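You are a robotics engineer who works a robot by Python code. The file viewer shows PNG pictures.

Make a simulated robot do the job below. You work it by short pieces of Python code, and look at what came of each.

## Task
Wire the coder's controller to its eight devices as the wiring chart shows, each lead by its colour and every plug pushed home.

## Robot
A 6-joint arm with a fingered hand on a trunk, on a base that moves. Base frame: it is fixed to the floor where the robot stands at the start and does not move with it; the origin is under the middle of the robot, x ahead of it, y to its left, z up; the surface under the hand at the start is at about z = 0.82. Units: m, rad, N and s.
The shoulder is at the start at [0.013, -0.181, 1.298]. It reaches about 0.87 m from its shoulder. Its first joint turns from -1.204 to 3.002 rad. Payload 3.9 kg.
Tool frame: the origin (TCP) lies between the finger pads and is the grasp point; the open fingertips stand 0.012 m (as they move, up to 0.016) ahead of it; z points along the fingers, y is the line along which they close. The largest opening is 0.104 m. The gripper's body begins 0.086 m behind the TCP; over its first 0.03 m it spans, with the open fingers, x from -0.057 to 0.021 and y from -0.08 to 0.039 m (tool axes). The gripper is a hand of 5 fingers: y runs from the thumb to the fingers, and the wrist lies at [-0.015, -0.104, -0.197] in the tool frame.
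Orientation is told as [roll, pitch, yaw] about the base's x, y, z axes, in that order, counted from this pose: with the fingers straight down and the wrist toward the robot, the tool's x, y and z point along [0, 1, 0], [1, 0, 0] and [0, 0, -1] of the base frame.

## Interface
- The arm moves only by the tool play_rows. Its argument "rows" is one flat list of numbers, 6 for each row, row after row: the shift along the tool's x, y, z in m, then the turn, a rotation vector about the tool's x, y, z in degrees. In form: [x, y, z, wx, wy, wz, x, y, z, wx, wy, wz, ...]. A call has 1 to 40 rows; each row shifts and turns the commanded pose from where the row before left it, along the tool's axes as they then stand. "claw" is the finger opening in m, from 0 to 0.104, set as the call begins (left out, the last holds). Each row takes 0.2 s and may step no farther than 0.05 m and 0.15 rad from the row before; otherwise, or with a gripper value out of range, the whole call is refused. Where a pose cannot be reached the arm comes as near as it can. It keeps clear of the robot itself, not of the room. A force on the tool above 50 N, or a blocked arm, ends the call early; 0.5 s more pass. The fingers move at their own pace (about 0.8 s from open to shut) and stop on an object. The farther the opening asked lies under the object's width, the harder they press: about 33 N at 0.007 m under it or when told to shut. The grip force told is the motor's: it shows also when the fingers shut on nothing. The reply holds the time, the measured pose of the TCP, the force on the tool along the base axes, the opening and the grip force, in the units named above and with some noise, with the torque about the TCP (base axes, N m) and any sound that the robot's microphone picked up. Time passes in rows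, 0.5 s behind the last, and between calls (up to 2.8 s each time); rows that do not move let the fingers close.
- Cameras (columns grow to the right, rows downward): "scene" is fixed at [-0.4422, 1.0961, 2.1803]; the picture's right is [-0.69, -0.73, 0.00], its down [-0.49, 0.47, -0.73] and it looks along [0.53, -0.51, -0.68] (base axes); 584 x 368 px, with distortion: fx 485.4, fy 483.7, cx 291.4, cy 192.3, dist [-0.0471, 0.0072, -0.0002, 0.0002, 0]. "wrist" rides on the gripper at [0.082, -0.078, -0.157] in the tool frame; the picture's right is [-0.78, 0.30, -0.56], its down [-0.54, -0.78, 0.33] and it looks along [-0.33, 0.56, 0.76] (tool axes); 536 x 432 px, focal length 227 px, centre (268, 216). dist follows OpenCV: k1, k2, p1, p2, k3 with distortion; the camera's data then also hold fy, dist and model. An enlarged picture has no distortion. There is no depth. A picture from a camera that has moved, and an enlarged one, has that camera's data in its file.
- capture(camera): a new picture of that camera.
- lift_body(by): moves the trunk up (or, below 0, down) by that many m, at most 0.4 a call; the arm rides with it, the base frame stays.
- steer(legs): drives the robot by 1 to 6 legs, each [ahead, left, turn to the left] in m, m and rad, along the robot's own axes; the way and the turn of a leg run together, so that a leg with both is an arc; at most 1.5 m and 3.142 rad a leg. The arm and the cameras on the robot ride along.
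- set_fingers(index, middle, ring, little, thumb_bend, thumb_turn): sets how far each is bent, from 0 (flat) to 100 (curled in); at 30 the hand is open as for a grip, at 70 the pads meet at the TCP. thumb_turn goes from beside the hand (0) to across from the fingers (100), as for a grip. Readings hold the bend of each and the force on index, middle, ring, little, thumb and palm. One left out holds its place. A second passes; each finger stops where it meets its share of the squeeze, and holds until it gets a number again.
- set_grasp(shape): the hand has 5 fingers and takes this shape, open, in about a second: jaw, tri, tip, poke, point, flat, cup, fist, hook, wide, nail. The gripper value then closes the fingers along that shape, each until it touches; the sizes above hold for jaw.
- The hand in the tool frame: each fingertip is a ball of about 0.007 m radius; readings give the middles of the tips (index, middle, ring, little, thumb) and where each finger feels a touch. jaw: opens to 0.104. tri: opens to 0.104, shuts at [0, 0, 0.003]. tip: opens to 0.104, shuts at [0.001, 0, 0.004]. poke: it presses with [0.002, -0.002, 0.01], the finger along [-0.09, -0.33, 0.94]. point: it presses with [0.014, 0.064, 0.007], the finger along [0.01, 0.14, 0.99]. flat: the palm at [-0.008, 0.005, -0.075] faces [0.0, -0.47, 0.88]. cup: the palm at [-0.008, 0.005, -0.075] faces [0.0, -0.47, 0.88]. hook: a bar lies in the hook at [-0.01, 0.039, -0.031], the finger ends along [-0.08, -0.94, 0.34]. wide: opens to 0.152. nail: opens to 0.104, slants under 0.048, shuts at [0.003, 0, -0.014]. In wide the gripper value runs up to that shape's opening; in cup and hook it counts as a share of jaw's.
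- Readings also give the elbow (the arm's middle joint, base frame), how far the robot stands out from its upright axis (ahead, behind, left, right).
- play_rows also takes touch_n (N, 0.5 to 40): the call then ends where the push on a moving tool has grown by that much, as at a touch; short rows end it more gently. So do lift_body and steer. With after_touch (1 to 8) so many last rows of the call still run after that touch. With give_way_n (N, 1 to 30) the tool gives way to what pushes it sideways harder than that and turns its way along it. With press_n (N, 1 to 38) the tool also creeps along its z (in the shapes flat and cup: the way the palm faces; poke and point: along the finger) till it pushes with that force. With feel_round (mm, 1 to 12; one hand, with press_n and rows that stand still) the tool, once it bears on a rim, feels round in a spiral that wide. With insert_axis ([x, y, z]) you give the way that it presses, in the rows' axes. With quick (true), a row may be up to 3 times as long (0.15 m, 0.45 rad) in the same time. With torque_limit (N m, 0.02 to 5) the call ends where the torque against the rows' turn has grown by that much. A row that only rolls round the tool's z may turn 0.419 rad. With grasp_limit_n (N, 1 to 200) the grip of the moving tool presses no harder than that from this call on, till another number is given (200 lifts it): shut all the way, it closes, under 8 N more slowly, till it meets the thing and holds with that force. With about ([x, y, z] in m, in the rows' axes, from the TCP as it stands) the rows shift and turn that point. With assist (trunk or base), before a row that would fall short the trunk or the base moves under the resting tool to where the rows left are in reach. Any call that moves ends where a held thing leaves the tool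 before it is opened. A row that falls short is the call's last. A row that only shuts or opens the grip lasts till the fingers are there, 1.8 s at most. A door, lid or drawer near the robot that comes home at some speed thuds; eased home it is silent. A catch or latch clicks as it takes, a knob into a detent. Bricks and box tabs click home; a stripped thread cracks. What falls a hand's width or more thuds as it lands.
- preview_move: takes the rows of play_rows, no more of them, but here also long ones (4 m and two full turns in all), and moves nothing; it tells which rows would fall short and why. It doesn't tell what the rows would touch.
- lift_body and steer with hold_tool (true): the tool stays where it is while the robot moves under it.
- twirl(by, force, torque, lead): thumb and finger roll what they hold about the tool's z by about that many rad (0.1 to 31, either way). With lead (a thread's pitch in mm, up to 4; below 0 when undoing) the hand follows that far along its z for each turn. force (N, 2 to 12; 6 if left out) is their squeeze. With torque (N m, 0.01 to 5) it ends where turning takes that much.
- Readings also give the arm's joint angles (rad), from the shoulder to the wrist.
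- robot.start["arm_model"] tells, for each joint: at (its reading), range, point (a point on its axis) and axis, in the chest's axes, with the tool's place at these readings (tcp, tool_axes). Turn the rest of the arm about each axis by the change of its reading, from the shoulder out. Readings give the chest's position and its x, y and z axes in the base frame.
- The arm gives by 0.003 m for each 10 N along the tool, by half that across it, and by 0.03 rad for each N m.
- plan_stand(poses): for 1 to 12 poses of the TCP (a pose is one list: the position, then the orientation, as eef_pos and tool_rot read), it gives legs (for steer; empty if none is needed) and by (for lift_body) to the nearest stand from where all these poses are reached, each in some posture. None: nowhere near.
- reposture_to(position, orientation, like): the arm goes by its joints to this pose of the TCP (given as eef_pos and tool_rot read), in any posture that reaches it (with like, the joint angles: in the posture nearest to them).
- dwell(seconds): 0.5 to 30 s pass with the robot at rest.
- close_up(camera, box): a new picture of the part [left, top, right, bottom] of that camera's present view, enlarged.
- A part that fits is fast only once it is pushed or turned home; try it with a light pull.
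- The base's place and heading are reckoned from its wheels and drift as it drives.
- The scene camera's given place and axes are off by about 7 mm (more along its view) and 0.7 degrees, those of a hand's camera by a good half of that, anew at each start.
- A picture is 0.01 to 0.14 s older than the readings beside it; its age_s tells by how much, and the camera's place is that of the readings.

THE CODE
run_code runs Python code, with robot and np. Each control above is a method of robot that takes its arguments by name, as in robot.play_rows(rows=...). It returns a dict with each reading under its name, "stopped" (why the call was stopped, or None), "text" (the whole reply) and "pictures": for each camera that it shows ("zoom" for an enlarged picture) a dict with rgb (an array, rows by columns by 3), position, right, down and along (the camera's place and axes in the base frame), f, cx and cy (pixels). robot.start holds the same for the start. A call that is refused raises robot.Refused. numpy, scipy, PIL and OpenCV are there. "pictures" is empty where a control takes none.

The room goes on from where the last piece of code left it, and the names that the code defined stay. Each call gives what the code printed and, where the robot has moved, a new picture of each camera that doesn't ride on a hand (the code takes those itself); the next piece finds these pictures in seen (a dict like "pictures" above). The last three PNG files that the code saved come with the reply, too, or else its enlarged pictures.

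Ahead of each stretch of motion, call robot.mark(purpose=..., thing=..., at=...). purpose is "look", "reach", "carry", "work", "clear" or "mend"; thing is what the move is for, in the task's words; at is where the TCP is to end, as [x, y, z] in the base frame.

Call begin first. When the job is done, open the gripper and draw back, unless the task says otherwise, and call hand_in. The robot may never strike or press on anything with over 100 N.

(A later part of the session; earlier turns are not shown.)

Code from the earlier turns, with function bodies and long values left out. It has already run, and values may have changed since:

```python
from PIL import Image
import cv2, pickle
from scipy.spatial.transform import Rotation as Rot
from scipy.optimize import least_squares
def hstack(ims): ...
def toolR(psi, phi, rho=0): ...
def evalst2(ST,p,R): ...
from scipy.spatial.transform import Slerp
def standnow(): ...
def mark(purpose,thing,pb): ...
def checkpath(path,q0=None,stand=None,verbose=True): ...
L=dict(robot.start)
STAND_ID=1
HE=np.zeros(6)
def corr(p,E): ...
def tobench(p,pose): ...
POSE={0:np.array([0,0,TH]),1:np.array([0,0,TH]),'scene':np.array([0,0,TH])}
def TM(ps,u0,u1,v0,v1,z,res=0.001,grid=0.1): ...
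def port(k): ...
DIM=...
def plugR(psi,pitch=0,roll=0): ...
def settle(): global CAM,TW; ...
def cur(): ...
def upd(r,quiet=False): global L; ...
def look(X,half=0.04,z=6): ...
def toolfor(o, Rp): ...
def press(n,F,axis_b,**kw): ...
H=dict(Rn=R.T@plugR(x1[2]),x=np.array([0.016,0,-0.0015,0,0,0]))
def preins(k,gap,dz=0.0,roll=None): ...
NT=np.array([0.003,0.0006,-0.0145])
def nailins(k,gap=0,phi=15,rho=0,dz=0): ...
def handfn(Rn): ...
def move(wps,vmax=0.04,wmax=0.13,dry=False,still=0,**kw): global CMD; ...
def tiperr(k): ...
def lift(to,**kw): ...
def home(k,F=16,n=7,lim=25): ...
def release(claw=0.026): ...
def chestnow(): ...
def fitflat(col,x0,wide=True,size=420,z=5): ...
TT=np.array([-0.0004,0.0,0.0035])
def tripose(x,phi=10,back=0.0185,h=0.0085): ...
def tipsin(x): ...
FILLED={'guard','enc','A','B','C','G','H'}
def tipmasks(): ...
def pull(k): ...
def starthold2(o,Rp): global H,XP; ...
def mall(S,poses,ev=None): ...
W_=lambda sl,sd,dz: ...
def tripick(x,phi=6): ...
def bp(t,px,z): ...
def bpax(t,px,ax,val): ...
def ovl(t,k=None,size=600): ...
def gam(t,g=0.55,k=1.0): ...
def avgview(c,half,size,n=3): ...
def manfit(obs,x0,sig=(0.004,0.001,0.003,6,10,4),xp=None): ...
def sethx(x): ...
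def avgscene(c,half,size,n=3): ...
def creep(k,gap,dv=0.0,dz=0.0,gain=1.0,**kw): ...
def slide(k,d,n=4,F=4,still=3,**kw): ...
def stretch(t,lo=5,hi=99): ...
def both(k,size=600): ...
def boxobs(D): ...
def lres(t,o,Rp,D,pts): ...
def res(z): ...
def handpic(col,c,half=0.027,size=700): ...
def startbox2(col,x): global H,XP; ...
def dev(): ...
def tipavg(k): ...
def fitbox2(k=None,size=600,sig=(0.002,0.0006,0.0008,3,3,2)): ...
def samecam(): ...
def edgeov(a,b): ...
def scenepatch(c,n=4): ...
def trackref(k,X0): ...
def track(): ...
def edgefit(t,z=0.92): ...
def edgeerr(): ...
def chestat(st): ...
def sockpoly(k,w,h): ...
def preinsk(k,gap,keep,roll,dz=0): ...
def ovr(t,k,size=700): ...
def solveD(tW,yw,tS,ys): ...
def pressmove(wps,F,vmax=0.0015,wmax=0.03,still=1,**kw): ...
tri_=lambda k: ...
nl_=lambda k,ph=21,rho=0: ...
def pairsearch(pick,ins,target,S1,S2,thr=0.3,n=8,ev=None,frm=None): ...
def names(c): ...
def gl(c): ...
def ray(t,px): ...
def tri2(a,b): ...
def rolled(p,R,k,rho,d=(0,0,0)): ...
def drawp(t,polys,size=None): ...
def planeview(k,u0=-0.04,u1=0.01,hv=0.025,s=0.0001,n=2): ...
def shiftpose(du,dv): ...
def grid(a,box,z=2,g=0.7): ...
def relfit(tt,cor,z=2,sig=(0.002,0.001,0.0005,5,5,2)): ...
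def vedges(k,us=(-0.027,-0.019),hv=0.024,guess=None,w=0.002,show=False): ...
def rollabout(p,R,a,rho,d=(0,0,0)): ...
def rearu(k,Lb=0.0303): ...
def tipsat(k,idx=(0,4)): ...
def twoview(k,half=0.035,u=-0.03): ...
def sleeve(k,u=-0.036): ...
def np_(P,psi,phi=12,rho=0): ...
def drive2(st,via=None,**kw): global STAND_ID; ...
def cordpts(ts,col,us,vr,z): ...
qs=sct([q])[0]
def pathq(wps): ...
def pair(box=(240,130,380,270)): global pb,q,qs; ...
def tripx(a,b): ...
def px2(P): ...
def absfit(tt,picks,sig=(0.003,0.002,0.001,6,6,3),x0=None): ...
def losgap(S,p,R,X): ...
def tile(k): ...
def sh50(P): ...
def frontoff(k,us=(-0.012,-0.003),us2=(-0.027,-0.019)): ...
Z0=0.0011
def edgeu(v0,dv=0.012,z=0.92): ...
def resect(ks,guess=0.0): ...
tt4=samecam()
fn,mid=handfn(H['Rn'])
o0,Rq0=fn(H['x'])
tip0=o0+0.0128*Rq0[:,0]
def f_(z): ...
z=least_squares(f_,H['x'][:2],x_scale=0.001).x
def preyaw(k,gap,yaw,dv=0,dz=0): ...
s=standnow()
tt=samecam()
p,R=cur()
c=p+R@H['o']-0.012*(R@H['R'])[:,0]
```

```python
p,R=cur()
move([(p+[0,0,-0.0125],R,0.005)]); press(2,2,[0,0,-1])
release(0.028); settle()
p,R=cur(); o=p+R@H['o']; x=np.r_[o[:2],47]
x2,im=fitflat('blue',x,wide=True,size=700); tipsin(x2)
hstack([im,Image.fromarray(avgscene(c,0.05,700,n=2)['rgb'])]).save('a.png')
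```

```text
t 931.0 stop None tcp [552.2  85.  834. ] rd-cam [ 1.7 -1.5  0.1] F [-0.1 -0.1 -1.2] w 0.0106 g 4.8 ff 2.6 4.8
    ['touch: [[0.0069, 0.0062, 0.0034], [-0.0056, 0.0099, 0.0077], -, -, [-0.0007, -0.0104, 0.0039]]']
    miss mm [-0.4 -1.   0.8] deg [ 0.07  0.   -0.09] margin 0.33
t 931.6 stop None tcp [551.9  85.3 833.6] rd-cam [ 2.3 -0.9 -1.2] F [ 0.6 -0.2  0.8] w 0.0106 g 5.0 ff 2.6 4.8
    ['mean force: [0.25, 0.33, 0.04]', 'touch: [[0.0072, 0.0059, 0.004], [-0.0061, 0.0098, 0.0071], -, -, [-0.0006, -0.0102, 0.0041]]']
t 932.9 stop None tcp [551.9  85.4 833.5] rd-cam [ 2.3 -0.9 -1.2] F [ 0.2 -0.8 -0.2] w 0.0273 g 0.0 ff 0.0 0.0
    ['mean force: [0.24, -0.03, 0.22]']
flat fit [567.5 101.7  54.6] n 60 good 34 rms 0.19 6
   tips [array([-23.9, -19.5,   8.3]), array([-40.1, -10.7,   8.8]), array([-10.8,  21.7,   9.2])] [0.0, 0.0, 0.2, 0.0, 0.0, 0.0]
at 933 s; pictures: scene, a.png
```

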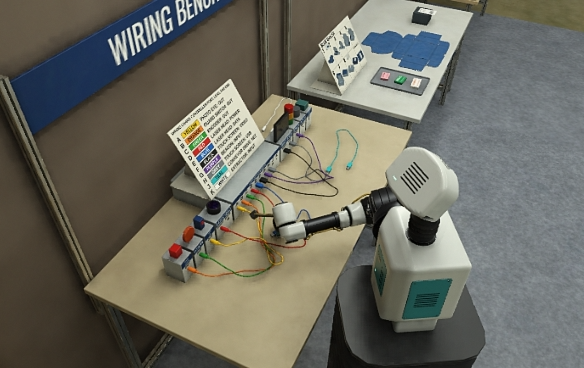

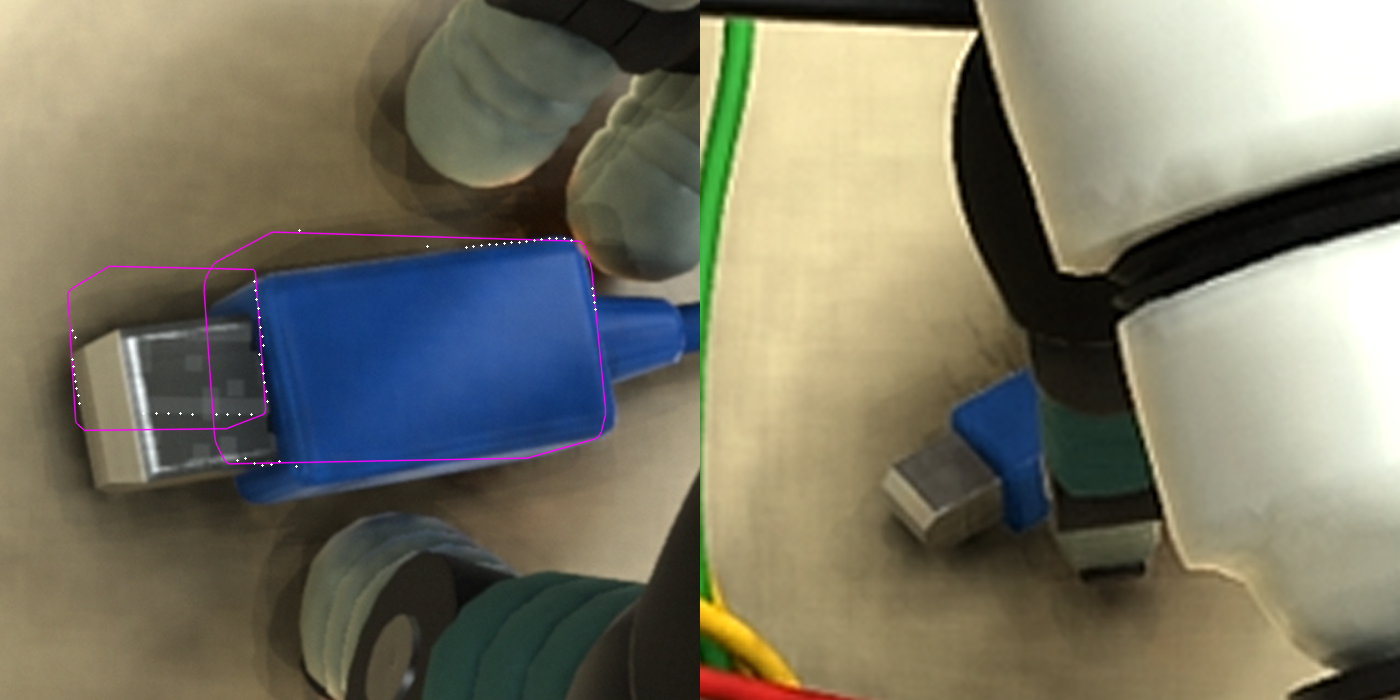

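```python
x=np.array([0.5645,0.1035,62.5]); x2,im=fitflat('blue',x,wide=True,size=700); tipsin(x2); x=x2.copy()
pg,Rg=tripose(x,2,0.0178,h=0.0098); mark('reach','blue lead plug',pg)
move([(pg,Rg,0.004)],wmax=0.1,still=1); settle()
x2,im2=fitflat('blue',x,wide=True,size=700); tipsin(x2)
hstack([im,im2]).save('a.png')
```

```text
flat fit [564.1 103.8  63.7] n 102 good 76 rms 0.14 7
   tips [array([-27.1, -19.4,   8.3]), array([-41.7,  -8.2,   8.8]), array([-7.5, 19.1,  9.2])] [0.0, 0.0, 0.2, 0.0, 0.0, 0.0]
t 935.2 stop None tcp [558.3  88.3 832. ] rd-cam [-0.4 -0.2  0.3] F [-1.  -0.3  1.4] w 0.0273 g 0.1 ff 0.1 1.8
    ['touch: [-, -, -, -, [0.0024, -0.0248, 0.0122]]']
    miss mm [ 1.9  0.2 -2. ] deg [-0.14 -0.09 -0.2 ] margin 0.38
flat fit [565.6 104.4  62.4] n 105 good 85 rms 0.12 7
   tips [array([ -7.8, -21.6,   6.9]), array([-26.2, -21.8,   7.4]), array([-16.5,  20.8,   7.6])] [0.1, 0.0, 0.1, 0.1, 1.8, 0.0]
at 935 s; pictures: scene, a.png
```

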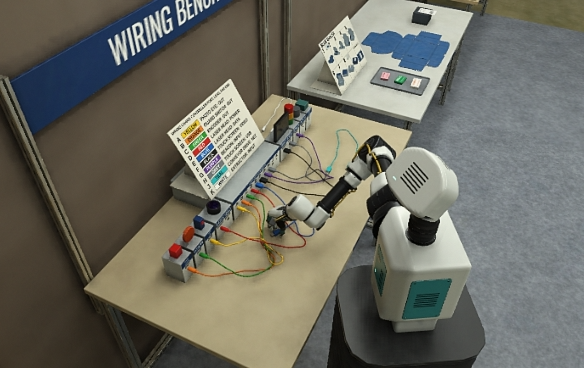

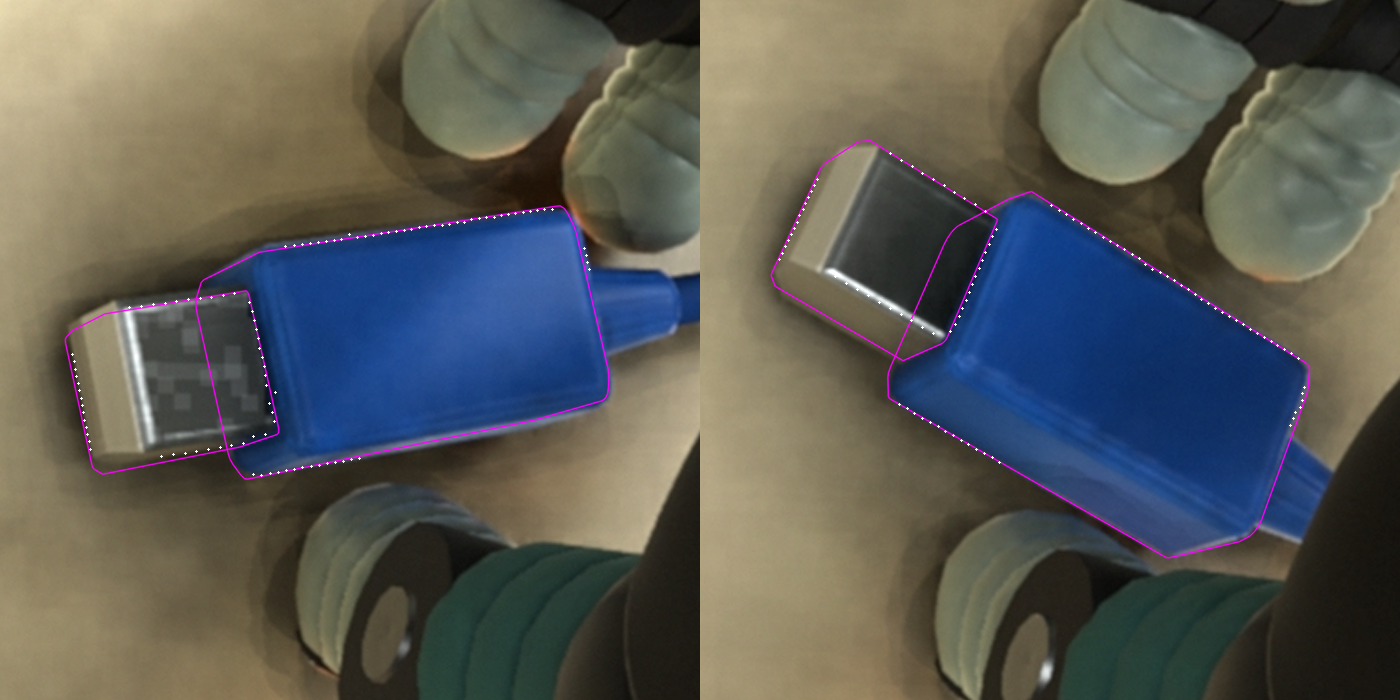

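```python
x=x2.copy(); press(7,3,[0,0,-1],claw=0.0,grasp_limit_n=20)
x3,im0=fitflat('blue',x,wide=False); tipsin(x3); im=startbox2('blue',x3)
grid(H['ref']['rgb'],(0,100,700,550)).save('a.png')
```

```text
t 938.1 stop None tcp [558.4  88.  831.5] rd-cam [-0.4 -0.2  0.3] F [ 0.4 -0.2  2.6] w 0.0107 g 19.6 ff 11.3 22.1
    ['mean force: [0.56, -0.16, 2.9]', 'touch: [[0.0086, 0.0078, 0.0041], [-0.0089, 0.0087, 0.0029], -, -, [0.0, -0.009, 0.0033]]']
flat fit [566.3 103.1  65.9] n 65 good 39 rms 0.17 6
   tips [array([ -8.3, -12.2,   7.8]), array([-26.7, -11.3,   6.2]), array([-17.3,  14.3,   7.6])] [11.3, 9.2, 0.0, 0.0, 22.1, 0.0]
{'tipfar': (-0.09, 10), 'tipnear': (-0.71, 10), 'tipfront': (0.0, 14), 'front': (-0.36, 14), 'rear': (-0.4, 4), 'near': (-0.0, 12)}
in hand mm [17.4 -1.3 -0.4]
at 938 s; pictures: scene, a.png
```

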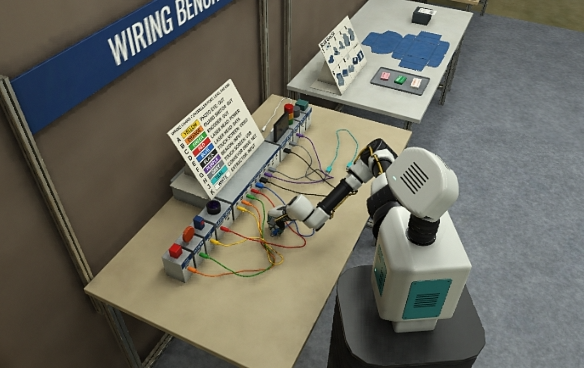

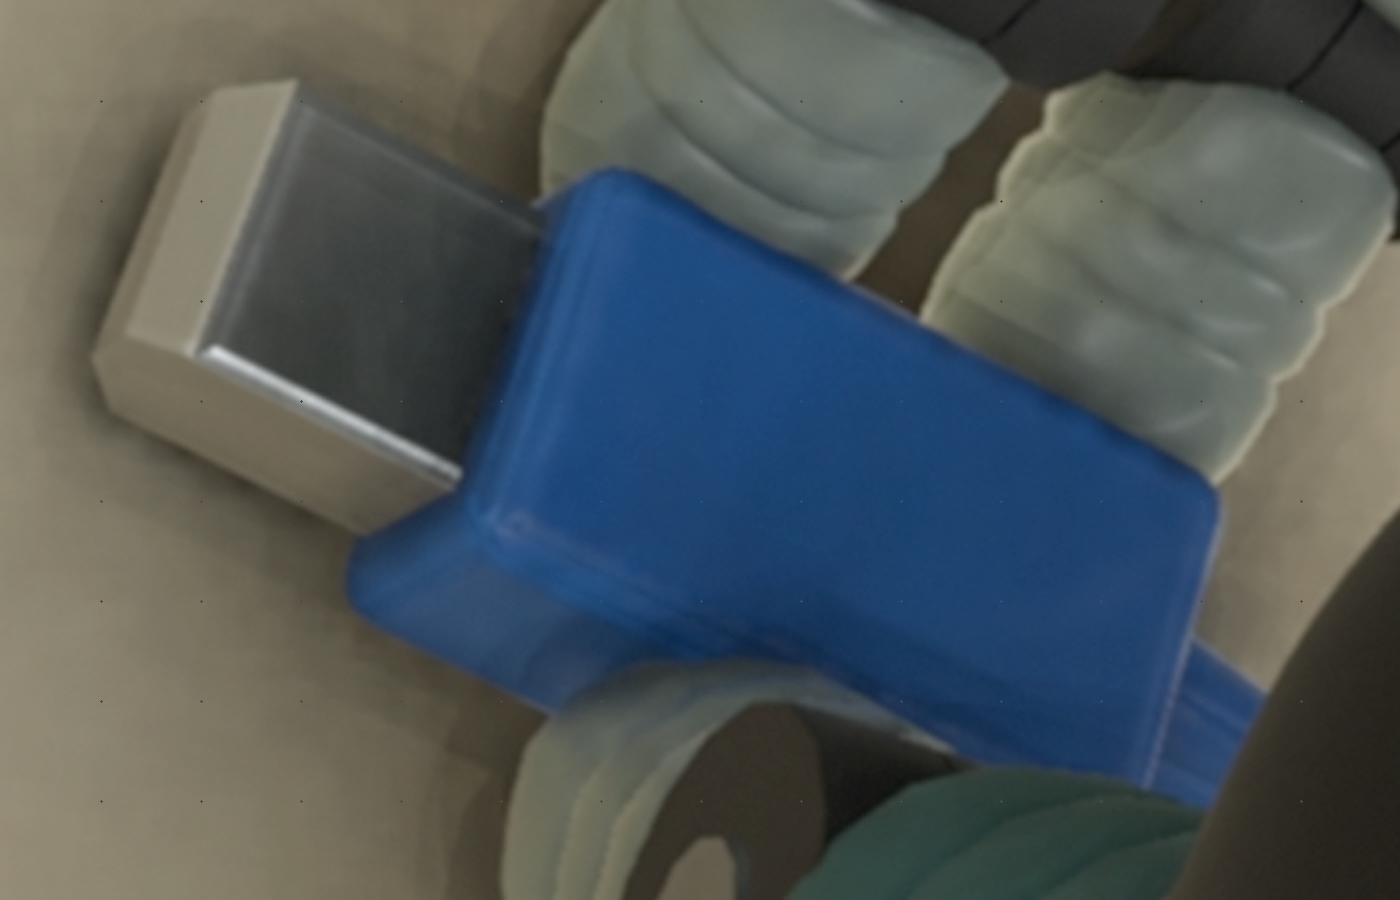

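```python
xn=absfit(H['ref'],[(298,79),(195,355),(545,212),(462,482),(365,535),(615,168),(347,590),(1220,495),(93,358),(1152,778)]); sethx(xn)
p,R=cur(); mark('carry','blue lead plug to laser head DATA',preins('data',0.03)[0])
pp,Rpp=preins('data',0.03,dz=Z0)
move([(p+[0,0,0.014],R,0.007),(np.array([0.575,0.098,0.876]),toolR(50,2),0.018),(np.array([0.615,0.118,0.882]),toolR(28,2),0.018),(np.array([0.655,0.138,0.879]),toolR(8,2),0.015),(pp,Rpp,0.01)],wmax=0.11,still=1); settle(); tiperr('data'); print(L['fingertips'])
rs=resect(('power','A','B','C','D'))
tt=samecam(); grid(tt['rgb'],(0,100,700,550)).save('b.png')
```

```text
x [17.3 -1.2  0.1 -0.6 -1.6 -0.9] sd [0.3 0.2 0.6 0.3 0.6 0.8] res [-0.9  1.  -0.  -0.7  0.9  0.5  0.9  1.5 -1.5 -0.5 -0.7 -1.3  0.3  0.4  0.2  0.   0.7 -0.6 -0.4  0.  -0.   0.1  0.5 -0.1 -0.3 -0.3]
NOT MOVED 0.13027481403888364 0.026582138650027905 1.003801752144043 would fall short: row 2 (row 2: the arm can't take that pose from this posture; short by 0.008 m and 0.0 rad; another posture of the arm reaches the last pose; with assist the robot looks for a place from which the rows are in reach)
fingertips at the last pose, as now bent (base frame): [[0.586, 0.366, 0.871], [0.569, 0.36, 0.87], [0.544, 0.369, 0.938], [0.532, 0.365, 0.943], [0.567, 0.387, 0.871]]
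Traceback (most recent call last):
  File "code498", line 4, in <module>
    move([(p+[0,0,0.014],R,0.007),(np.array([0.575,0.098,0.876]),toolR(50,2),0.018),(np.array([0.615,0.118,0.882]),toolR(28,2),0.018),(np.array([0.655,0.138,0.879]),toolR(8,2),0.015),(pp,Rpp,0.01)],wmax=0.11,still=1); settle(); tiperr('data'); print(L['fingertips'])
    ~~~~^^^^^^^^^^^^^^^^^^^^^^^^^^^^^^^^^^^^^^^^^^^^^^^^^^^^^^^^^^^^^^^^^^^^^^^^^^^^^^^^^^^^^^^^^^^^^^^^^^^^^^^^^^^^^^^^^^^^^^^^^^^^^^^^^^^^^^^^^^^^^^^^^^^^^^^^^^^^^^^^^^^^^^^^^^^^^^^^^^^^^^^^^^^^^^^^^^^^^^^^^^^^^^^^
  File "code51", line 10, in move
    print('NOT MOVED',mg,we,ez,pv['text']); raise Stop('path')
                                            ^^^^^^^^^^^^^^^^^^
Stop: path
at 938 s; pictures: scene
```

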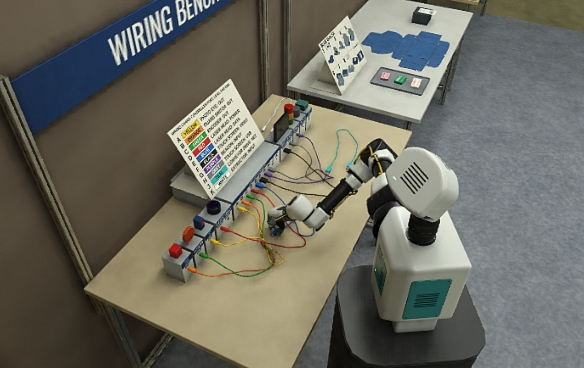

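```python
print(np.round(L['joint angles'],2)); s=standnow()
print(mall([(*s[:3],0.02)],[preins('data',-0.014)],evalst2))
lift(0.02); p,R=cur(); cp,cr=chestnow()
pp,Rpp=preins('data',0.03,dz=Z0)
wps=[(np.array([0.575,0.097,0.876]),toolR(50,2),0.012),(np.array([0.615,0.118,0.882]),toolR(28,2),0.018),(np.array([0.655,0.138,0.879]),toolR(8,2),0.015),(pp,Rpp,0.01)]
Q,st,e=pathq([w[:2] for w in wps]); print(st[2].round(3),e)
move(wps,wmax=0.11,still=1); settle(); tiperr('data'); print(L['fingertips'])
rs=resect(('power','A','B','C','D'))
tt=samecam(); grid(tt['rgb'],(0,100,700,550)).save('b.png')
```

```text
[-0.79  1.27  0.    1.97  0.16 -1.    1.94]
[0.395]
t 939.2 stop None tcp [557.3  84.9 870.8] rd-cam [0.  0.5 0.6] F [-0.9 -0.5 -0.7] w 0.0107 g 19.7 ff 10.8 19.9
    ['touch: [[0.0096, 0.0075, 0.0041], [-0.0087, 0.0091, 0.0033], -, -, [-0.0002, -0.0076, 0.0027]]']
[0.033 0.044 0.054 0.063 0.07  0.077 0.083 0.089 0.094 0.098 0.1   0.1   0.097 0.093 0.087 0.085] 1.7502942461452694e-05
t 942.7 stop None tcp [674.3 152.7 876.4] rd-cam [ 1.8 -4.1 -2. ] F [-1.   0.3  0. ] w 0.0106 g 20.0 ff 10.2 18.4
    ['touch: [[0.0088, 0.0087, 0.0049], [-0.0084, 0.0086, 0.0036], -, -, [-0.0003, -0.0077, 0.0035]]']
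    miss mm [-0.8  7.3  1.3] deg [ 0.01 -0.    0.23] margin 0.26
tip - socket mm [-30.8   7.4   2.4] yaw,pitch,roll [0.2 0.  0. ]
[[0.0092, 0.0124, 0.0038], [-0.0091, 0.0127, 0.0028], [-0.025, -0.0042, -0.0663], [-0.0373, -0.0064, -0.0709], [0.0003, -0.0133, 0.0029]]
   power [0.66 0.81] -0.15
   A [0.16 0.23] -0.83
   B [-0.04  0.08] -1.04
   C [-0.04  0.03] -1.25
   D [-0.15  0.02] -1.46
   socket appears at dv,dz mm [0.77 0.63]
at 943 s; pictures: scene, b.png
```

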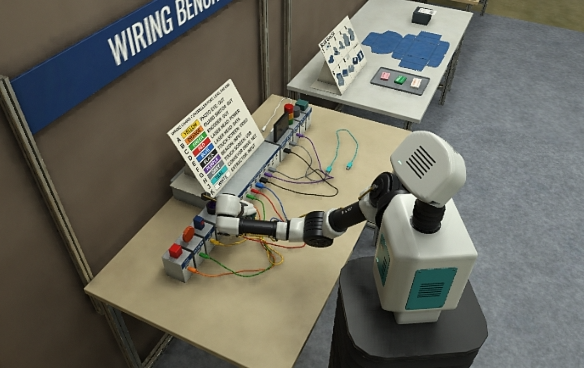

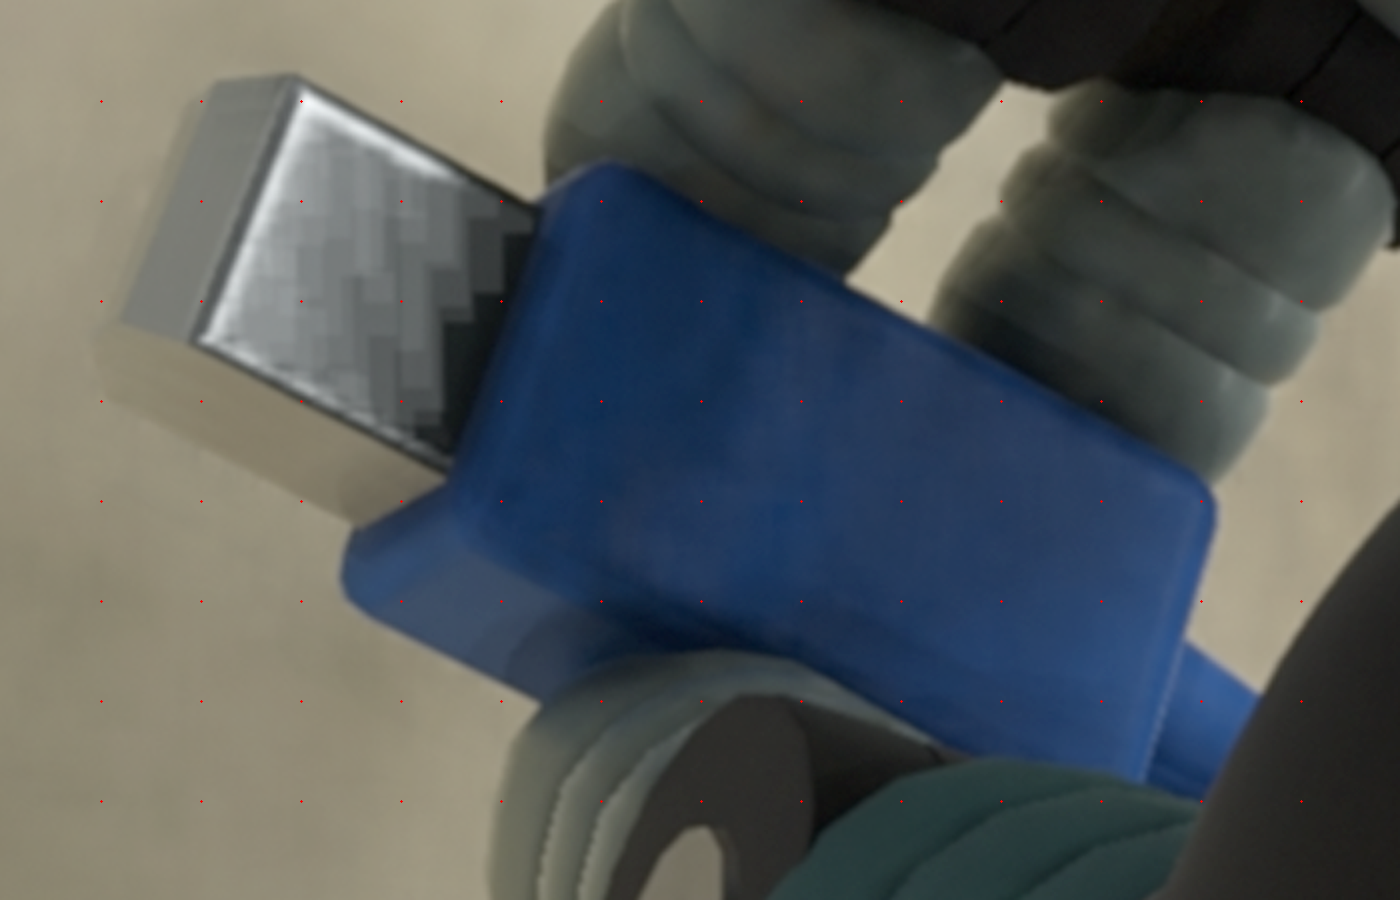

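```python
xn=absfit(tt,[(295,74),(194,343),(541,208),(454,476),(357,527),(610,162),(343,582),(1216,500),(93,345),(1143,778)],sig=(0.003,0.002,0.0004,6,1.5,1.5)); sethx(xn); tiperr('data')
mark('work','blue lead plug into laser head DATA',preins('data',-0.0128)[0])
p1,R1=preins('data',0.015,dz=Z0+0.0006); p2,R2=preins('data',0.005,dz=Z0+0.0006); dv=np.array([0,0.0008,0])
move([(p1+dv,R1,0.008),(p2+dv,R2,0.005)],wmax=0.04,still=1); settle(); tiperr('data'); print(L['fingertips'])
rs=resect(('power','A','B','C','D'))
tt5=samecam(); Image.fromarray(edgeov(tt['rgb'],gam(tt5,0.7)['rgb'])).save('a.png')
```

```text
x [17.4 -1.3 -0.4 -1.5 -1.9 -0.9] sd [0.1 0.2 0.3 0.3 0.6 0.7] res [-0.1  0.1 -1.2 -0.6  1.4  0.3  1.4  0.8 -0.4 -0.2  0.2 -0.7 -0.   0.7 -0.2 -0.2 -0.1  0.1 -0.3  0.  -0.  -0.  -0.2 -0.3 -1.3 -0.6]
tip - socket mm [-30.8   6.8   1.7] yaw,pitch,roll [-0.7 -0.4  0.1]
t 944.2 stop None tcp [701.  143.6 875.3] rd-cam [ 0.8 -0.8 -0. ] F [-0.3  0.4 -0.7] w 0.0105 g 20.0 ff 10.1 18.7
    ['touch: [[0.009, 0.0084, 0.0048], [-0.0087, 0.0095, 0.0032], -, -, [0.0002, -0.0079, 0.0026]]']
    miss mm [ 0.9 -2.7 -0.9] deg [ 0.01  0.39 -0.17] margin 0.26
tip - socket mm [-4.1 -2.   0.6] yaw,pitch,roll [-0.2 -0.4  0. ]
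[[0.0092, 0.0124, 0.0038], [-0.0091, 0.0127, 0.0028], [-0.025, -0.0042, -0.0663], [-0.0373, -0.0064, -0.0709], [0.0003, -0.0133, 0.0029]]
   power [-1.51 -1.56] -0.11
   A [-1.65 -1.63] -0.79
   B [-1.82 -1.63] -1.0
   C [-1.73 -1.63] -1.21
   D [-1.85 -1.64] -1.43
   socket appears at dv,dz mm [-1.52  0.15]
at 944 s; pictures: scene, a.png
```

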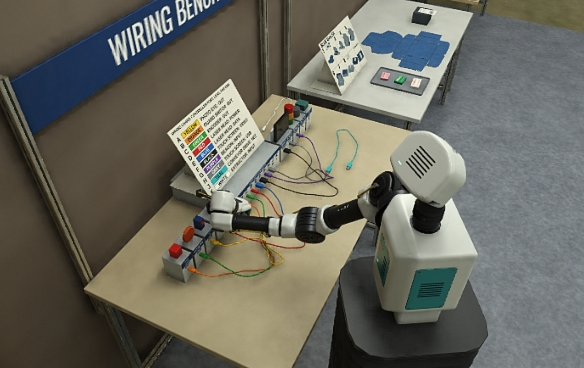

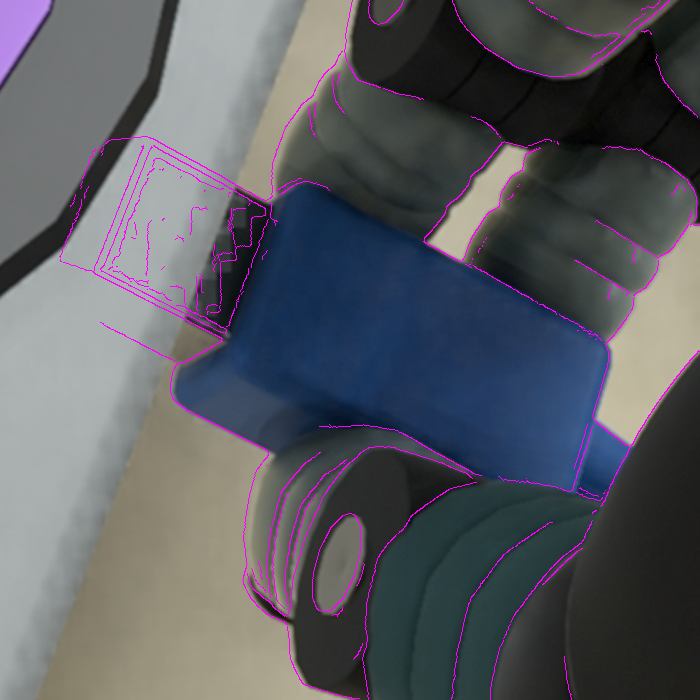

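```python
import inspect
print(FILLED)
print(H)
print(cur(),standnow())
```

```text
{'E', 'A', 'H', 'guard', 'F', 'beacon', 'usb', 'video', 'B', 'photo', 'G', 'enc', 'C', 'D', 'power'}
{'Rn': array([[ 0.998, -0.045,  0.034],
       [-0.045, -0.999,  0.003],
       [ 0.034, -0.004, -0.999]]), 'mid': array([-0.001, -0.   ,  0.004]), 'x': array([ 0.017, -0.001, -0.   , -1.528, -1.907, -0.87 ]), 'off': {'tipfar': -9.266241594179143e-05, 'tipnear': -0.000706862883717099, 'tipfront': 1.8192986989467705e-06, 'front': -0.00035642465556737517, 'rear': -0.0004042445504811983, 'near': -1.106338891513869e-06}, 'o': array([0.017, 0.001, 0.005]), 'R': array([[ 0.998, -0.019,  0.067],
       [-0.018, -1.   , -0.013],
       [ 0.067,  0.012, -0.998]]), 'col': 'blue', 'info': {'E': array([[263.709, 202.026],
       [252.798, 195.495],
       [241.364, 189.835],
       [230.014, 183.915],
       [218.799, 177.641],
       [207.442, 171.527],
       [195.803, 165.832],
       [184.525, 159.36 ],
       [172.742, 153.722],
       [161.25 , 147.436],
       [219.025, 328.415],
       [207.482, 322.588],
       [195.867, 316.791],
       [184.209, 310.964],
       [172.517, 305.095],
       [160.779, 299.201],
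       [148.98 , 293.314],
       [137.168, 287.338],
       [125.321, 281.315],
       [113.362, 275.399],
       [ 83.633, 177.826],
       [ 81.086, 184.504],
       [ 78.291, 191.103],
       [ 75.858, 197.858],
       [ 73.359, 204.605],
       [ 70.842, 211.362],
       [ 68.057, 218.033],
       [ 65.41 , 224.773],
       [ 62.775, 231.536],
       [ 60.358, 238.4  ],
       [ 57.575, 245.14 ],
       [ 54.862, 251.925],
       [ 52.336, 258.799],
       [ 49.73 , 265.66 ],
       [276.966, 221.543],
       [273.813, 230.013],
       [271.064, 238.651],
       [268.28 , 247.304],
       [264.986, 255.805],
       [261.996, 264.44 ],
       [259.368, 273.228],
       [256.302, 281.891],
       [253.562, 290.695],
       [250.483, 299.408],
       [247.453, 308.165],
       [244.295, 316.906],
       [241.447, 325.783],
       [238.166, 334.536],
       [601.609, 386.129],
       [599.805, 392.966],
       [597.664, 399.722],
       [595.751, 406.559],
       [182.707, 409.376],
       [190.75 , 414.486],
       [199.3  , 418.512],
       [207.645, 422.889],
       [215.912, 427.365],
       [224.463, 431.206],
       [232.779, 435.464],
       [241.116, 439.619],
       [249.508, 443.603],
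       [257.806, 447.717],
       [265.682, 452.627],
       [274.086, 456.411]]), 'n': 64}, 'n0': 64, 'ref': {'position': array([0.525, 0.191, 0.999]), 'right': array([-0.069, -0.872,  0.484]), 'down': array([-0.98 , -0.031, -0.194]), 'along': array([ 0.184, -0.488, -0.853]), 'f': np.float64(2601.8837096731454), 'cx': 349.5, 'cy': 349.5, 'rgb': array([[[122, 113,  88],
        [122, 112,  87],
        [122, 111,  87],
        ...,
        [ 27,  29,  22],
        [ 26,  27,  21],
        [ 24,  26,  20]],

       [[123, 112,  88],
        [122, 112,  87],
        [122, 111,  87],
        ...,
        [ 29,  31,  23],
        [ 27,  29,  22],
        [ 26,  28,  21]],

       [[123, 113,  88],
        [123, 113,  88],
        [123, 112,  87],
        ...,
        [ 31,  32,  24],
        [ 29,  30,  23],
        [ 27,  29,  22]],

       ...,

       [[126, 115,  90],
        [125, 115,  90],
        [126, 116,  91],
        ...,
        [ 17,  15,  12],
        [ 17,  15,  12],
        [ 17,  15,  12]],

       [[126, 115,  90],
        [126, 116,  91],
        [127, 116,  91],
        ...,
        [ 18,  15,  12],
        [ 17,  15,  12],
        [ 17,  15,  12]],

       [[127, 116,  91],
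        [127, 116,  91],
        [127, 116,  91],
        ...,
        [ 18,  16,  13],
        [ 17,  15,  11],
        [ 17,  15,  11]]], shape=(700, 700, 3), dtype=uint8)}, 'refpose': (array([0.558, 0.088, 0.832]), array([[ 0.448,  0.894,  0.018],
       [ 0.893, -0.449,  0.029],
       [ 0.034,  0.003, -0.999]]))}
(array([0.701, 0.144, 0.875]), array([[ 0.998, -0.021,  0.06 ],
       [-0.022, -1.   ,  0.012],
       [ 0.06 , -0.013, -0.998]])) [ 0.038  0.383 30.531  0.02 ]
at 944 s; pictures: none, as the robot has not moved
```

```python
settle(); p,R=cur(); tiperr('data'); P0=p.copy()
mark('work','blue plug into laser head DATA',p+[0.011,0.0005,0.0006])
r=move([(p+[0.002,0.0005,0.0006],R),(p+[0.009,0.0005,0.0006],R)],vmax=0.002,touch_n=4)
tiperr('data'); print((cur()[0]-P0)*1000)
v=look(port('data')+[-0.015,0,0],z=4); Image.fromarray(v['rgb']).save('a.png')
```

```text
tip - socket mm [-4.1 -2.   0.6] yaw,pitch,roll [-0.2 -0.4  0. ]
t 945.8 stop None tcp [708.5 144.6 874.9] rd-cam [ 0.  -2.4 -0.6] F [-2.2 -0.2 -0.4] w 0.0105 g 20.1 ff 9.9 19.0
    ['touch: [[0.0087, 0.0085, 0.0037], [-0.01, 0.0088, 0.0023], -, -, [-0.0004, -0.0081, 0.0024]]']
    miss mm [-1.5  0.4 -1. ] deg [-0.04  0.17 -0.01] margin 0.35
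tip - socket mm [ 3.4 -1.1  0.1] yaw,pitch,roll [-0.2 -0.6 -0. ]
[ 7.496  0.93  -0.422]
at 946 s; pictures: scene, a.png
```

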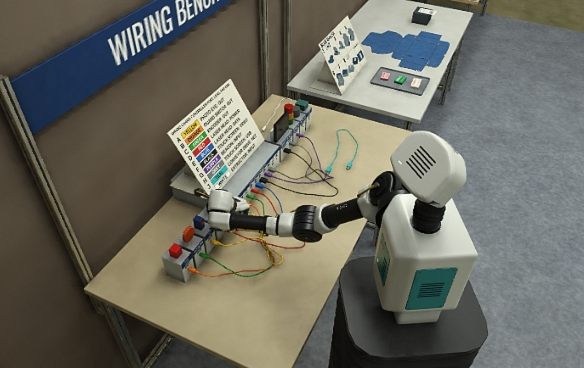

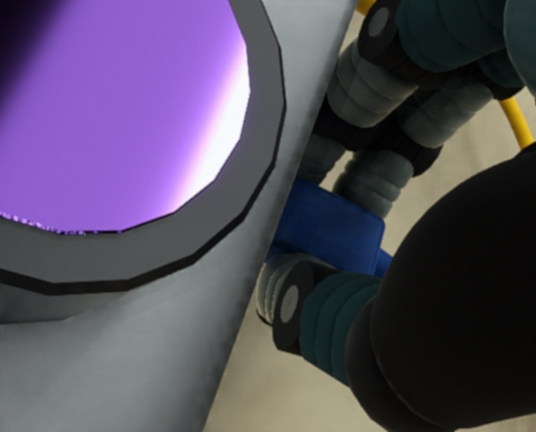

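```python
p,R=cur()
r=move([(p+[0.0065,0.0,0.0],R)],vmax=0.002,touch_n=11,still=2)
tiperr('data'); print((cur()[0]-P0)*1000, L['text'])
v=look(port('data')+[-0.015,0,0],z=4); Image.fromarray(v['rgb']).save('a.png')
```

```text
t 947.4 stop None tcp [713.6 143.5 875.4] rd-cam [ 0.9 -1.4  0.6] F [-6.1 -0.1 -0.3] w 0.0112 g 19.2 ff 9.6 19.3
    ['mean force: [-5.75, -3.43, -0.13]', 'touch: [[0.0076, 0.0084, 0.0038], [-0.0103, 0.0093, 0.0028], -, -, [-0.0011, -0.0082, 0.0033]]']
    miss mm [-1.4 -1.   0.5] deg [ 0.02  0.07 -0.02] margin 0.38
tip - socket mm [ 8.4 -2.1  0.5] yaw,pitch,roll [-0.2 -0.6 -0. ]
[12.56  -0.101  0.05 ] time_s: 947.4
eef_pos: [0.6105, 0.3874, 0.876]
tool_rot: [0.057, 0.01, -1.198]
force: [-5.6, -2.4, -0.3]
mean force: [-5.75, -3.43, -0.13]
ft_torque: [-0.08, 0.0, 0.01]
gripper_width: 0.0112
grasp_force: 19.2
shape: tri
bend: [66.0, 66.0, 100.0, 100.0, 66.0, 100.0]
finger forces: [9.6, 10.2, 0.1, 0.1, 19.3, 0.1]
fingertips: [[0.0085, 0.0126, 0.0032], [-0.0091, 0.0127, 0.0028], [-0.025, -0.0042, -0.0663], [-0.0373, -0.0064, -0.0709], [-0.002, -0.0131, 0.0028]]
touch: [[0.0076, 0.0084, 0.0038], [-0.0103, 0.0093, 0.0028], -, -, [-0.0011, -0.0082, 0.0033]]
joint angles: [0.653, 0.393, 0.0, 0.796, -0.316, -1.62, 1.878]
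elbow: [0.2698, 0.3384, 1.0927]
joints allow a turn about the tool's z of: [0.349, -2.967]
trunk travel left (down, up): [-0.42, 0.037]
robot x, y, heading: [-0.1068, 0.3524, 0.924]
stands out: [0.55, 0.305, 0.284, 0.595]
chest position: [-0.1231, 0.3268, 1.3169]
chest axes: [[0.6066, 0.795, -0.0047], [-0.795, 0.6066, 0.0029], [0.0052, 0.002, 1.0]]
at 947 s; pictures: scene, a.png
```

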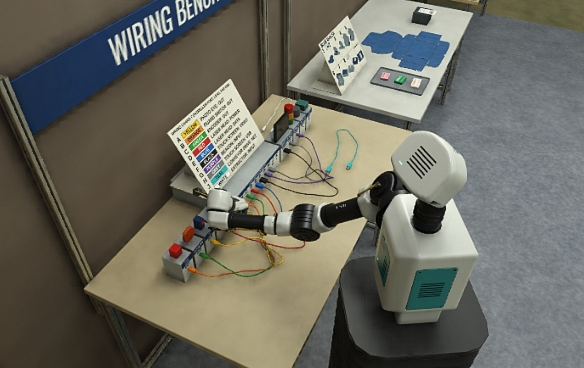

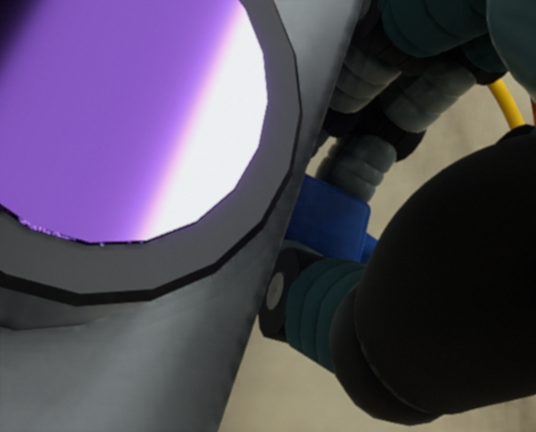

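```python
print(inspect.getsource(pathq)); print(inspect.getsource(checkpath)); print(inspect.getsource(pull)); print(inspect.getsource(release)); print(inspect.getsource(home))
p,R=cur(); cp,cr=chestnow()
for phi in (15,18,21):
  for rho in (0,3,7):
    pn,Rn=nailins('data',0.0052+0.0215,phi,rho)
    print(phi,rho,pn.round(4)); 
    try: print(pathq([(p+[-0.002,0,0.028],R),(pn+[0,0,0.028],Rn),(pn,Rn),(pn+[0.012,0,0],Rn)]))
    except Exception as e: print(repr(e))
print(NT,TT)
```

```text
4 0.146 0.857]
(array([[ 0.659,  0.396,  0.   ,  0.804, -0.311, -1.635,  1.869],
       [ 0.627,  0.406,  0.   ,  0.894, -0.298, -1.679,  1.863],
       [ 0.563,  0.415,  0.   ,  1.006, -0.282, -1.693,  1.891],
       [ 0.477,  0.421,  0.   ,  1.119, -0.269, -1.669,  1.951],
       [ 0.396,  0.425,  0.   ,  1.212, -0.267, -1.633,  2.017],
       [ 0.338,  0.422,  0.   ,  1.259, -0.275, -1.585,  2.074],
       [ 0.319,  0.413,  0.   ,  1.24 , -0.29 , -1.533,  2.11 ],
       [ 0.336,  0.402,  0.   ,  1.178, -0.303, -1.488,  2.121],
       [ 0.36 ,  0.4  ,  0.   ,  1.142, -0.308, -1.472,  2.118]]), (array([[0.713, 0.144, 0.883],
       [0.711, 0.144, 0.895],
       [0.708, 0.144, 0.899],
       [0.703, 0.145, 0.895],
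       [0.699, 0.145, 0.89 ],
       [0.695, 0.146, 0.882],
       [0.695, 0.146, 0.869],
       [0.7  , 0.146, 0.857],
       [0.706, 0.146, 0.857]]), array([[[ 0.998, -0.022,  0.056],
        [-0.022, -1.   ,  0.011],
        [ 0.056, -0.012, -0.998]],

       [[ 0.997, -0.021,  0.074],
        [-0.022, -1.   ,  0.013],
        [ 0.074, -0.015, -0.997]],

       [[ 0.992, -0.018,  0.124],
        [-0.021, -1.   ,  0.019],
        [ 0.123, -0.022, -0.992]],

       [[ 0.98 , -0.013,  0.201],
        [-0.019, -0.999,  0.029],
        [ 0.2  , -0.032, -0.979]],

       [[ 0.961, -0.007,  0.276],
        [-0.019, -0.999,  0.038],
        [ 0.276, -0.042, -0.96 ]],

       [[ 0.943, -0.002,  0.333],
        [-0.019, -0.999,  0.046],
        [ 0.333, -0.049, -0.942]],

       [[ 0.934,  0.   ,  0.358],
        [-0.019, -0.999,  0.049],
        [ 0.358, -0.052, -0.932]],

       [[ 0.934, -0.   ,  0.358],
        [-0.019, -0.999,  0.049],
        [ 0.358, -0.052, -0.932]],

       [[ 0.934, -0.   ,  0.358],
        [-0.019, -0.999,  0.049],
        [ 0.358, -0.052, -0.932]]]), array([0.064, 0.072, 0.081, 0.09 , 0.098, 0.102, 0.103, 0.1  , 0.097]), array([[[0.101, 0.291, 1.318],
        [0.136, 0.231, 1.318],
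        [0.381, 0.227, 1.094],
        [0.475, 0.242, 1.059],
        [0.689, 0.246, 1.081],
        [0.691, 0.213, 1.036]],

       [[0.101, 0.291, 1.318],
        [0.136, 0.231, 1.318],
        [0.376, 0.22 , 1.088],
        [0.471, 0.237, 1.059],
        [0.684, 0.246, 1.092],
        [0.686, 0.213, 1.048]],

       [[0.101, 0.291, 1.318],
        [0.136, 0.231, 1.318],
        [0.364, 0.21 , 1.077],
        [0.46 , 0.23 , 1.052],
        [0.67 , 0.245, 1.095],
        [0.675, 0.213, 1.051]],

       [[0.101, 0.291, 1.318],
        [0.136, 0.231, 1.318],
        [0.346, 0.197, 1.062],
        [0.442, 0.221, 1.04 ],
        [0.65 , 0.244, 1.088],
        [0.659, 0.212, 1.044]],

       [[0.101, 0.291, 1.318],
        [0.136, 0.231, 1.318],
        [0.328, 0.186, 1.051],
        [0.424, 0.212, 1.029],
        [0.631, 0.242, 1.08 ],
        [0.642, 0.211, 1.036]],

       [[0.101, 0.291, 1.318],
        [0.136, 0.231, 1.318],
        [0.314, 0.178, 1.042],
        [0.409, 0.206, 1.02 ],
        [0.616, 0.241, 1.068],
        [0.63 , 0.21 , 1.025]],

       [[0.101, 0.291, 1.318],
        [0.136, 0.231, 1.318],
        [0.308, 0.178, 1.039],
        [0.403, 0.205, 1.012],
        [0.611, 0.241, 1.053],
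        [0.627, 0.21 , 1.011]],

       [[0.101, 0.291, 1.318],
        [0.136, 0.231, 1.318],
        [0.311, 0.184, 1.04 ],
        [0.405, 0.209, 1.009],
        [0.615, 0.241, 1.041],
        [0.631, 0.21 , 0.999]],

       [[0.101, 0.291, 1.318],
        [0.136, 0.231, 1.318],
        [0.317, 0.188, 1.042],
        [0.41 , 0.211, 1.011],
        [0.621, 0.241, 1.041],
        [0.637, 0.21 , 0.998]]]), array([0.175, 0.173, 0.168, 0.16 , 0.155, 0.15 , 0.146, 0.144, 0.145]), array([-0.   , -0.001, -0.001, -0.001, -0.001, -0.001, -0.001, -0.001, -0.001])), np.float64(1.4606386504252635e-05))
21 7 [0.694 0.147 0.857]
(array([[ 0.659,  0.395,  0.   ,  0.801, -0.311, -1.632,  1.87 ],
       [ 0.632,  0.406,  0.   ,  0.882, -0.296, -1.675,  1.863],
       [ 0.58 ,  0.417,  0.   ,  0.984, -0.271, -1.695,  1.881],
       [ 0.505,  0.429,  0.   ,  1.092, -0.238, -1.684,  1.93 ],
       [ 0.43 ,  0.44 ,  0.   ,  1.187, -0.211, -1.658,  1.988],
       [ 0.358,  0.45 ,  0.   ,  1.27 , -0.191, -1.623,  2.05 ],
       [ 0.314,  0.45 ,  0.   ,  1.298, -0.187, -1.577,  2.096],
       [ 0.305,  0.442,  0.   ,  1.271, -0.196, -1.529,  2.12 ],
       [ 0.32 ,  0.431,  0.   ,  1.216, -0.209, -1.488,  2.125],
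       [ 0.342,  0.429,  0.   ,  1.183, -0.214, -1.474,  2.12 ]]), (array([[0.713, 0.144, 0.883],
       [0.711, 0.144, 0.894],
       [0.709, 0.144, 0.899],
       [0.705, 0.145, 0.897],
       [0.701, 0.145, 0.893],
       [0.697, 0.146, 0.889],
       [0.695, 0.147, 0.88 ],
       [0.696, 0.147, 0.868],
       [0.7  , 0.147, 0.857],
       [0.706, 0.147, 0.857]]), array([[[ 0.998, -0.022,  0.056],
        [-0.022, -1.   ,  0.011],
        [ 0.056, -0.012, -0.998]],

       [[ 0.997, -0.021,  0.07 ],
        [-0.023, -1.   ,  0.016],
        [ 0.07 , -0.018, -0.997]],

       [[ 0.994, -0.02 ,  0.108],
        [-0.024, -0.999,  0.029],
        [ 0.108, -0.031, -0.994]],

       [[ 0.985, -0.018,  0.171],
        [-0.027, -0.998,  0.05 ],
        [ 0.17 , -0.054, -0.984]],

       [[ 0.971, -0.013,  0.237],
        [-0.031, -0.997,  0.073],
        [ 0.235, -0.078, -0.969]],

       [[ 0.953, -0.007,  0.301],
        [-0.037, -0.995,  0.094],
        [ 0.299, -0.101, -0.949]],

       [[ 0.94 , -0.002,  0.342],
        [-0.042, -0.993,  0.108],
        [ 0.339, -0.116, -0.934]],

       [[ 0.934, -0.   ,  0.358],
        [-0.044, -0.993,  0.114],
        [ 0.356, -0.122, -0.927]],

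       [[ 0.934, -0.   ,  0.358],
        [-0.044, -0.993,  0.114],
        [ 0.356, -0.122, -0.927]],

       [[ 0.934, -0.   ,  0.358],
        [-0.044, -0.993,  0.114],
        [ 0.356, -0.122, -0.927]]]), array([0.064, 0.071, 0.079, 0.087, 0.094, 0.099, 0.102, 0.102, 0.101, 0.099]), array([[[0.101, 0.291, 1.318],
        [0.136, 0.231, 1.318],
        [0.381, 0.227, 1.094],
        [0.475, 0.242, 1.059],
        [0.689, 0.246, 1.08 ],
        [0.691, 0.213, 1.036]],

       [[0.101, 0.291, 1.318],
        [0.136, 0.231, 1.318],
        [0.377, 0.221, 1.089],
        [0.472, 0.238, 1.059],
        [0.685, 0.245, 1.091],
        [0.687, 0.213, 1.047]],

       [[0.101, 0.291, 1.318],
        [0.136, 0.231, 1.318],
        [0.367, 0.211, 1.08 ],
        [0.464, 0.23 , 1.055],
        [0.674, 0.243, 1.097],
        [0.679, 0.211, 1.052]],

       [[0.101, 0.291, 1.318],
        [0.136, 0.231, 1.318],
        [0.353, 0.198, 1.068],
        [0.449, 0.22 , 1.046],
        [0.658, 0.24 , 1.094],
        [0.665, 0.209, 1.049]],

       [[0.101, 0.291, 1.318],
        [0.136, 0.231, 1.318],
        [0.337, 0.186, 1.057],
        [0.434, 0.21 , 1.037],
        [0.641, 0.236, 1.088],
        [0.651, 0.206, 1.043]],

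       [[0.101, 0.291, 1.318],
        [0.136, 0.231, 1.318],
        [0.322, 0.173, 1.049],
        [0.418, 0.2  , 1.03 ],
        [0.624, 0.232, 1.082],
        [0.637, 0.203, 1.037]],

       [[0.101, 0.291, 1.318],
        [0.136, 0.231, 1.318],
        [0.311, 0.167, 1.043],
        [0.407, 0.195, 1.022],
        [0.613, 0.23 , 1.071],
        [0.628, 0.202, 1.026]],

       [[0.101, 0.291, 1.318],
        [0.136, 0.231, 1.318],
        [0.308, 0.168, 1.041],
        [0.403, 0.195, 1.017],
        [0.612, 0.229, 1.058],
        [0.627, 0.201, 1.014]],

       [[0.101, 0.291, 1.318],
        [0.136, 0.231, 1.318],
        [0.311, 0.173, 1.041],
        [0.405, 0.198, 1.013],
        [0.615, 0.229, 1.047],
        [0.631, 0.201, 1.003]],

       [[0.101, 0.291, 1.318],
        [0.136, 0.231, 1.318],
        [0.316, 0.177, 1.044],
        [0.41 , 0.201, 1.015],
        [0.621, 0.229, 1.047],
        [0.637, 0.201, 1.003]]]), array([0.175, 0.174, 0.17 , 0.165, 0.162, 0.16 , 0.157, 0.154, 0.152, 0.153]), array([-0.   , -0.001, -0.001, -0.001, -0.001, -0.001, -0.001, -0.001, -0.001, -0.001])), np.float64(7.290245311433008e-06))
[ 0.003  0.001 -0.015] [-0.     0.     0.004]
at 947 s; pictures: none, as the robot has not moved
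```

```python
p,R=cur()
mark('clear','blue plug in laser head DATA',p+[-0.004,0,0.03])
move([(p+[-0.0012,0,0],R)],vmax=0.002)
upd(robot.play_rows(rows=[0.]*12,claw=0.018))
p,R=cur(); pn,Rn=nailins('data',0.0052+0.0215,18,0)
Rm=Slerp([0,1],Rot.from_matrix([R,Rn]))(0.6).as_matrix()
move([(p+[-0.001,0,0.016],R,0.012),(np.array([pn[0]+0.004,pn[1],p[2]+0.030]),Rm,0.02)],wmax=0.08)
v=look(port('data')+[-0.015,0,0],z=4); Image.fromarray(v['rgb']).save('a.png')
```

```text
t 948.1 stop None tcp [712.5 144.3 876.2] rd-cam [ 1.8 -1.9 -0.2] F [-4.4 -1.7  0.2] w 0.0114 g 20.1 ff 9.9 19.4
    ['touch: [[0.0081, 0.0079, 0.0044], [-0.0093, 0.0093, 0.0026], -, -, [-0.0014, -0.0079, 0.0031]]']
    miss mm [0.1 0.8 0.8] deg [-0.03 -0.11  0.06] margin 0.39
t 950.0 stop None tcp [712.6 144.5 876. ] rd-cam [ 1.7 -1.9 -0.2] F [0.1 0.2 0.7] w 0.0182 g 0.1 ff 0.0 0.0
    ['mean force: [-0.5, -0.47, 0.07]']
t 951.4 stop None tcp [699.8 146.7 905.5] rd-cam [ 0.5 -3.1  1.1] F [ 0.4 -0.9 -0.1] w 0.0184 g 0.1 ff 0.0 0.0
    miss mm [ 2.9  1.6 -0.5] deg [ 0.19 -0.23  0.16] margin 0.29
at 951 s; pictures: scene, a.png
```

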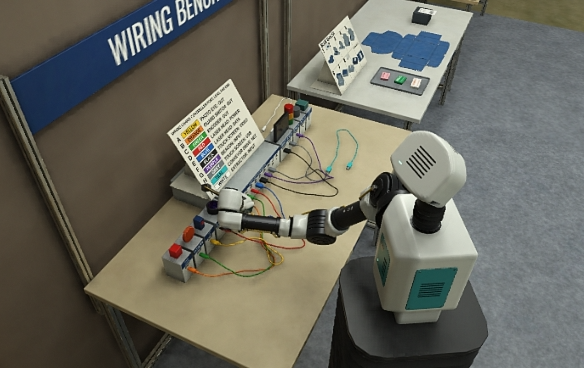

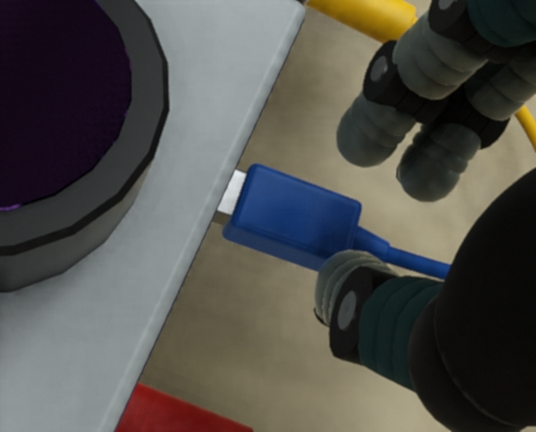

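```python
im=planeview('data',u0=-0.06,u1=0.008,hv=0.02)
im=np.clip(im*1.3,0,255).astype(np.uint8)
for x in range(80,680,100): cv2.line(im,(x,0),(x,399),(255,0,255),1)
cv2.line(im,(0,200),(679,200),(255,0,255),1)
Image.fromarray(im).save('a.png')
print(tobench(corr(CAM,HE),POSE[STAND_ID])['position'])
mark('reach','blue plug in laser head DATA',nailins('data',0.0267,18,0)[0])
upd(robot.set_grasp(shape='nail'))
print(L['fingertips'])
```

```text
[0.746 0.221 1.085]
t 952.3 stop None tcp [700.3 144.3 905.9] rd-cam [ 0.8 -2.2 -0.1] F [ 0.6  0.8 -0.3] w 0.1042 g 0.0 ff 0.0 0.0
[[0.0018, 0.0585, 0.0013], [-0.0092, -0.0027, -0.0432], [-0.025, -0.0071, -0.0554], [-0.0356, -0.0076, -0.0623], [0.0, -0.0582, 0.002]]
at 952 s; pictures: scene, a.png
```

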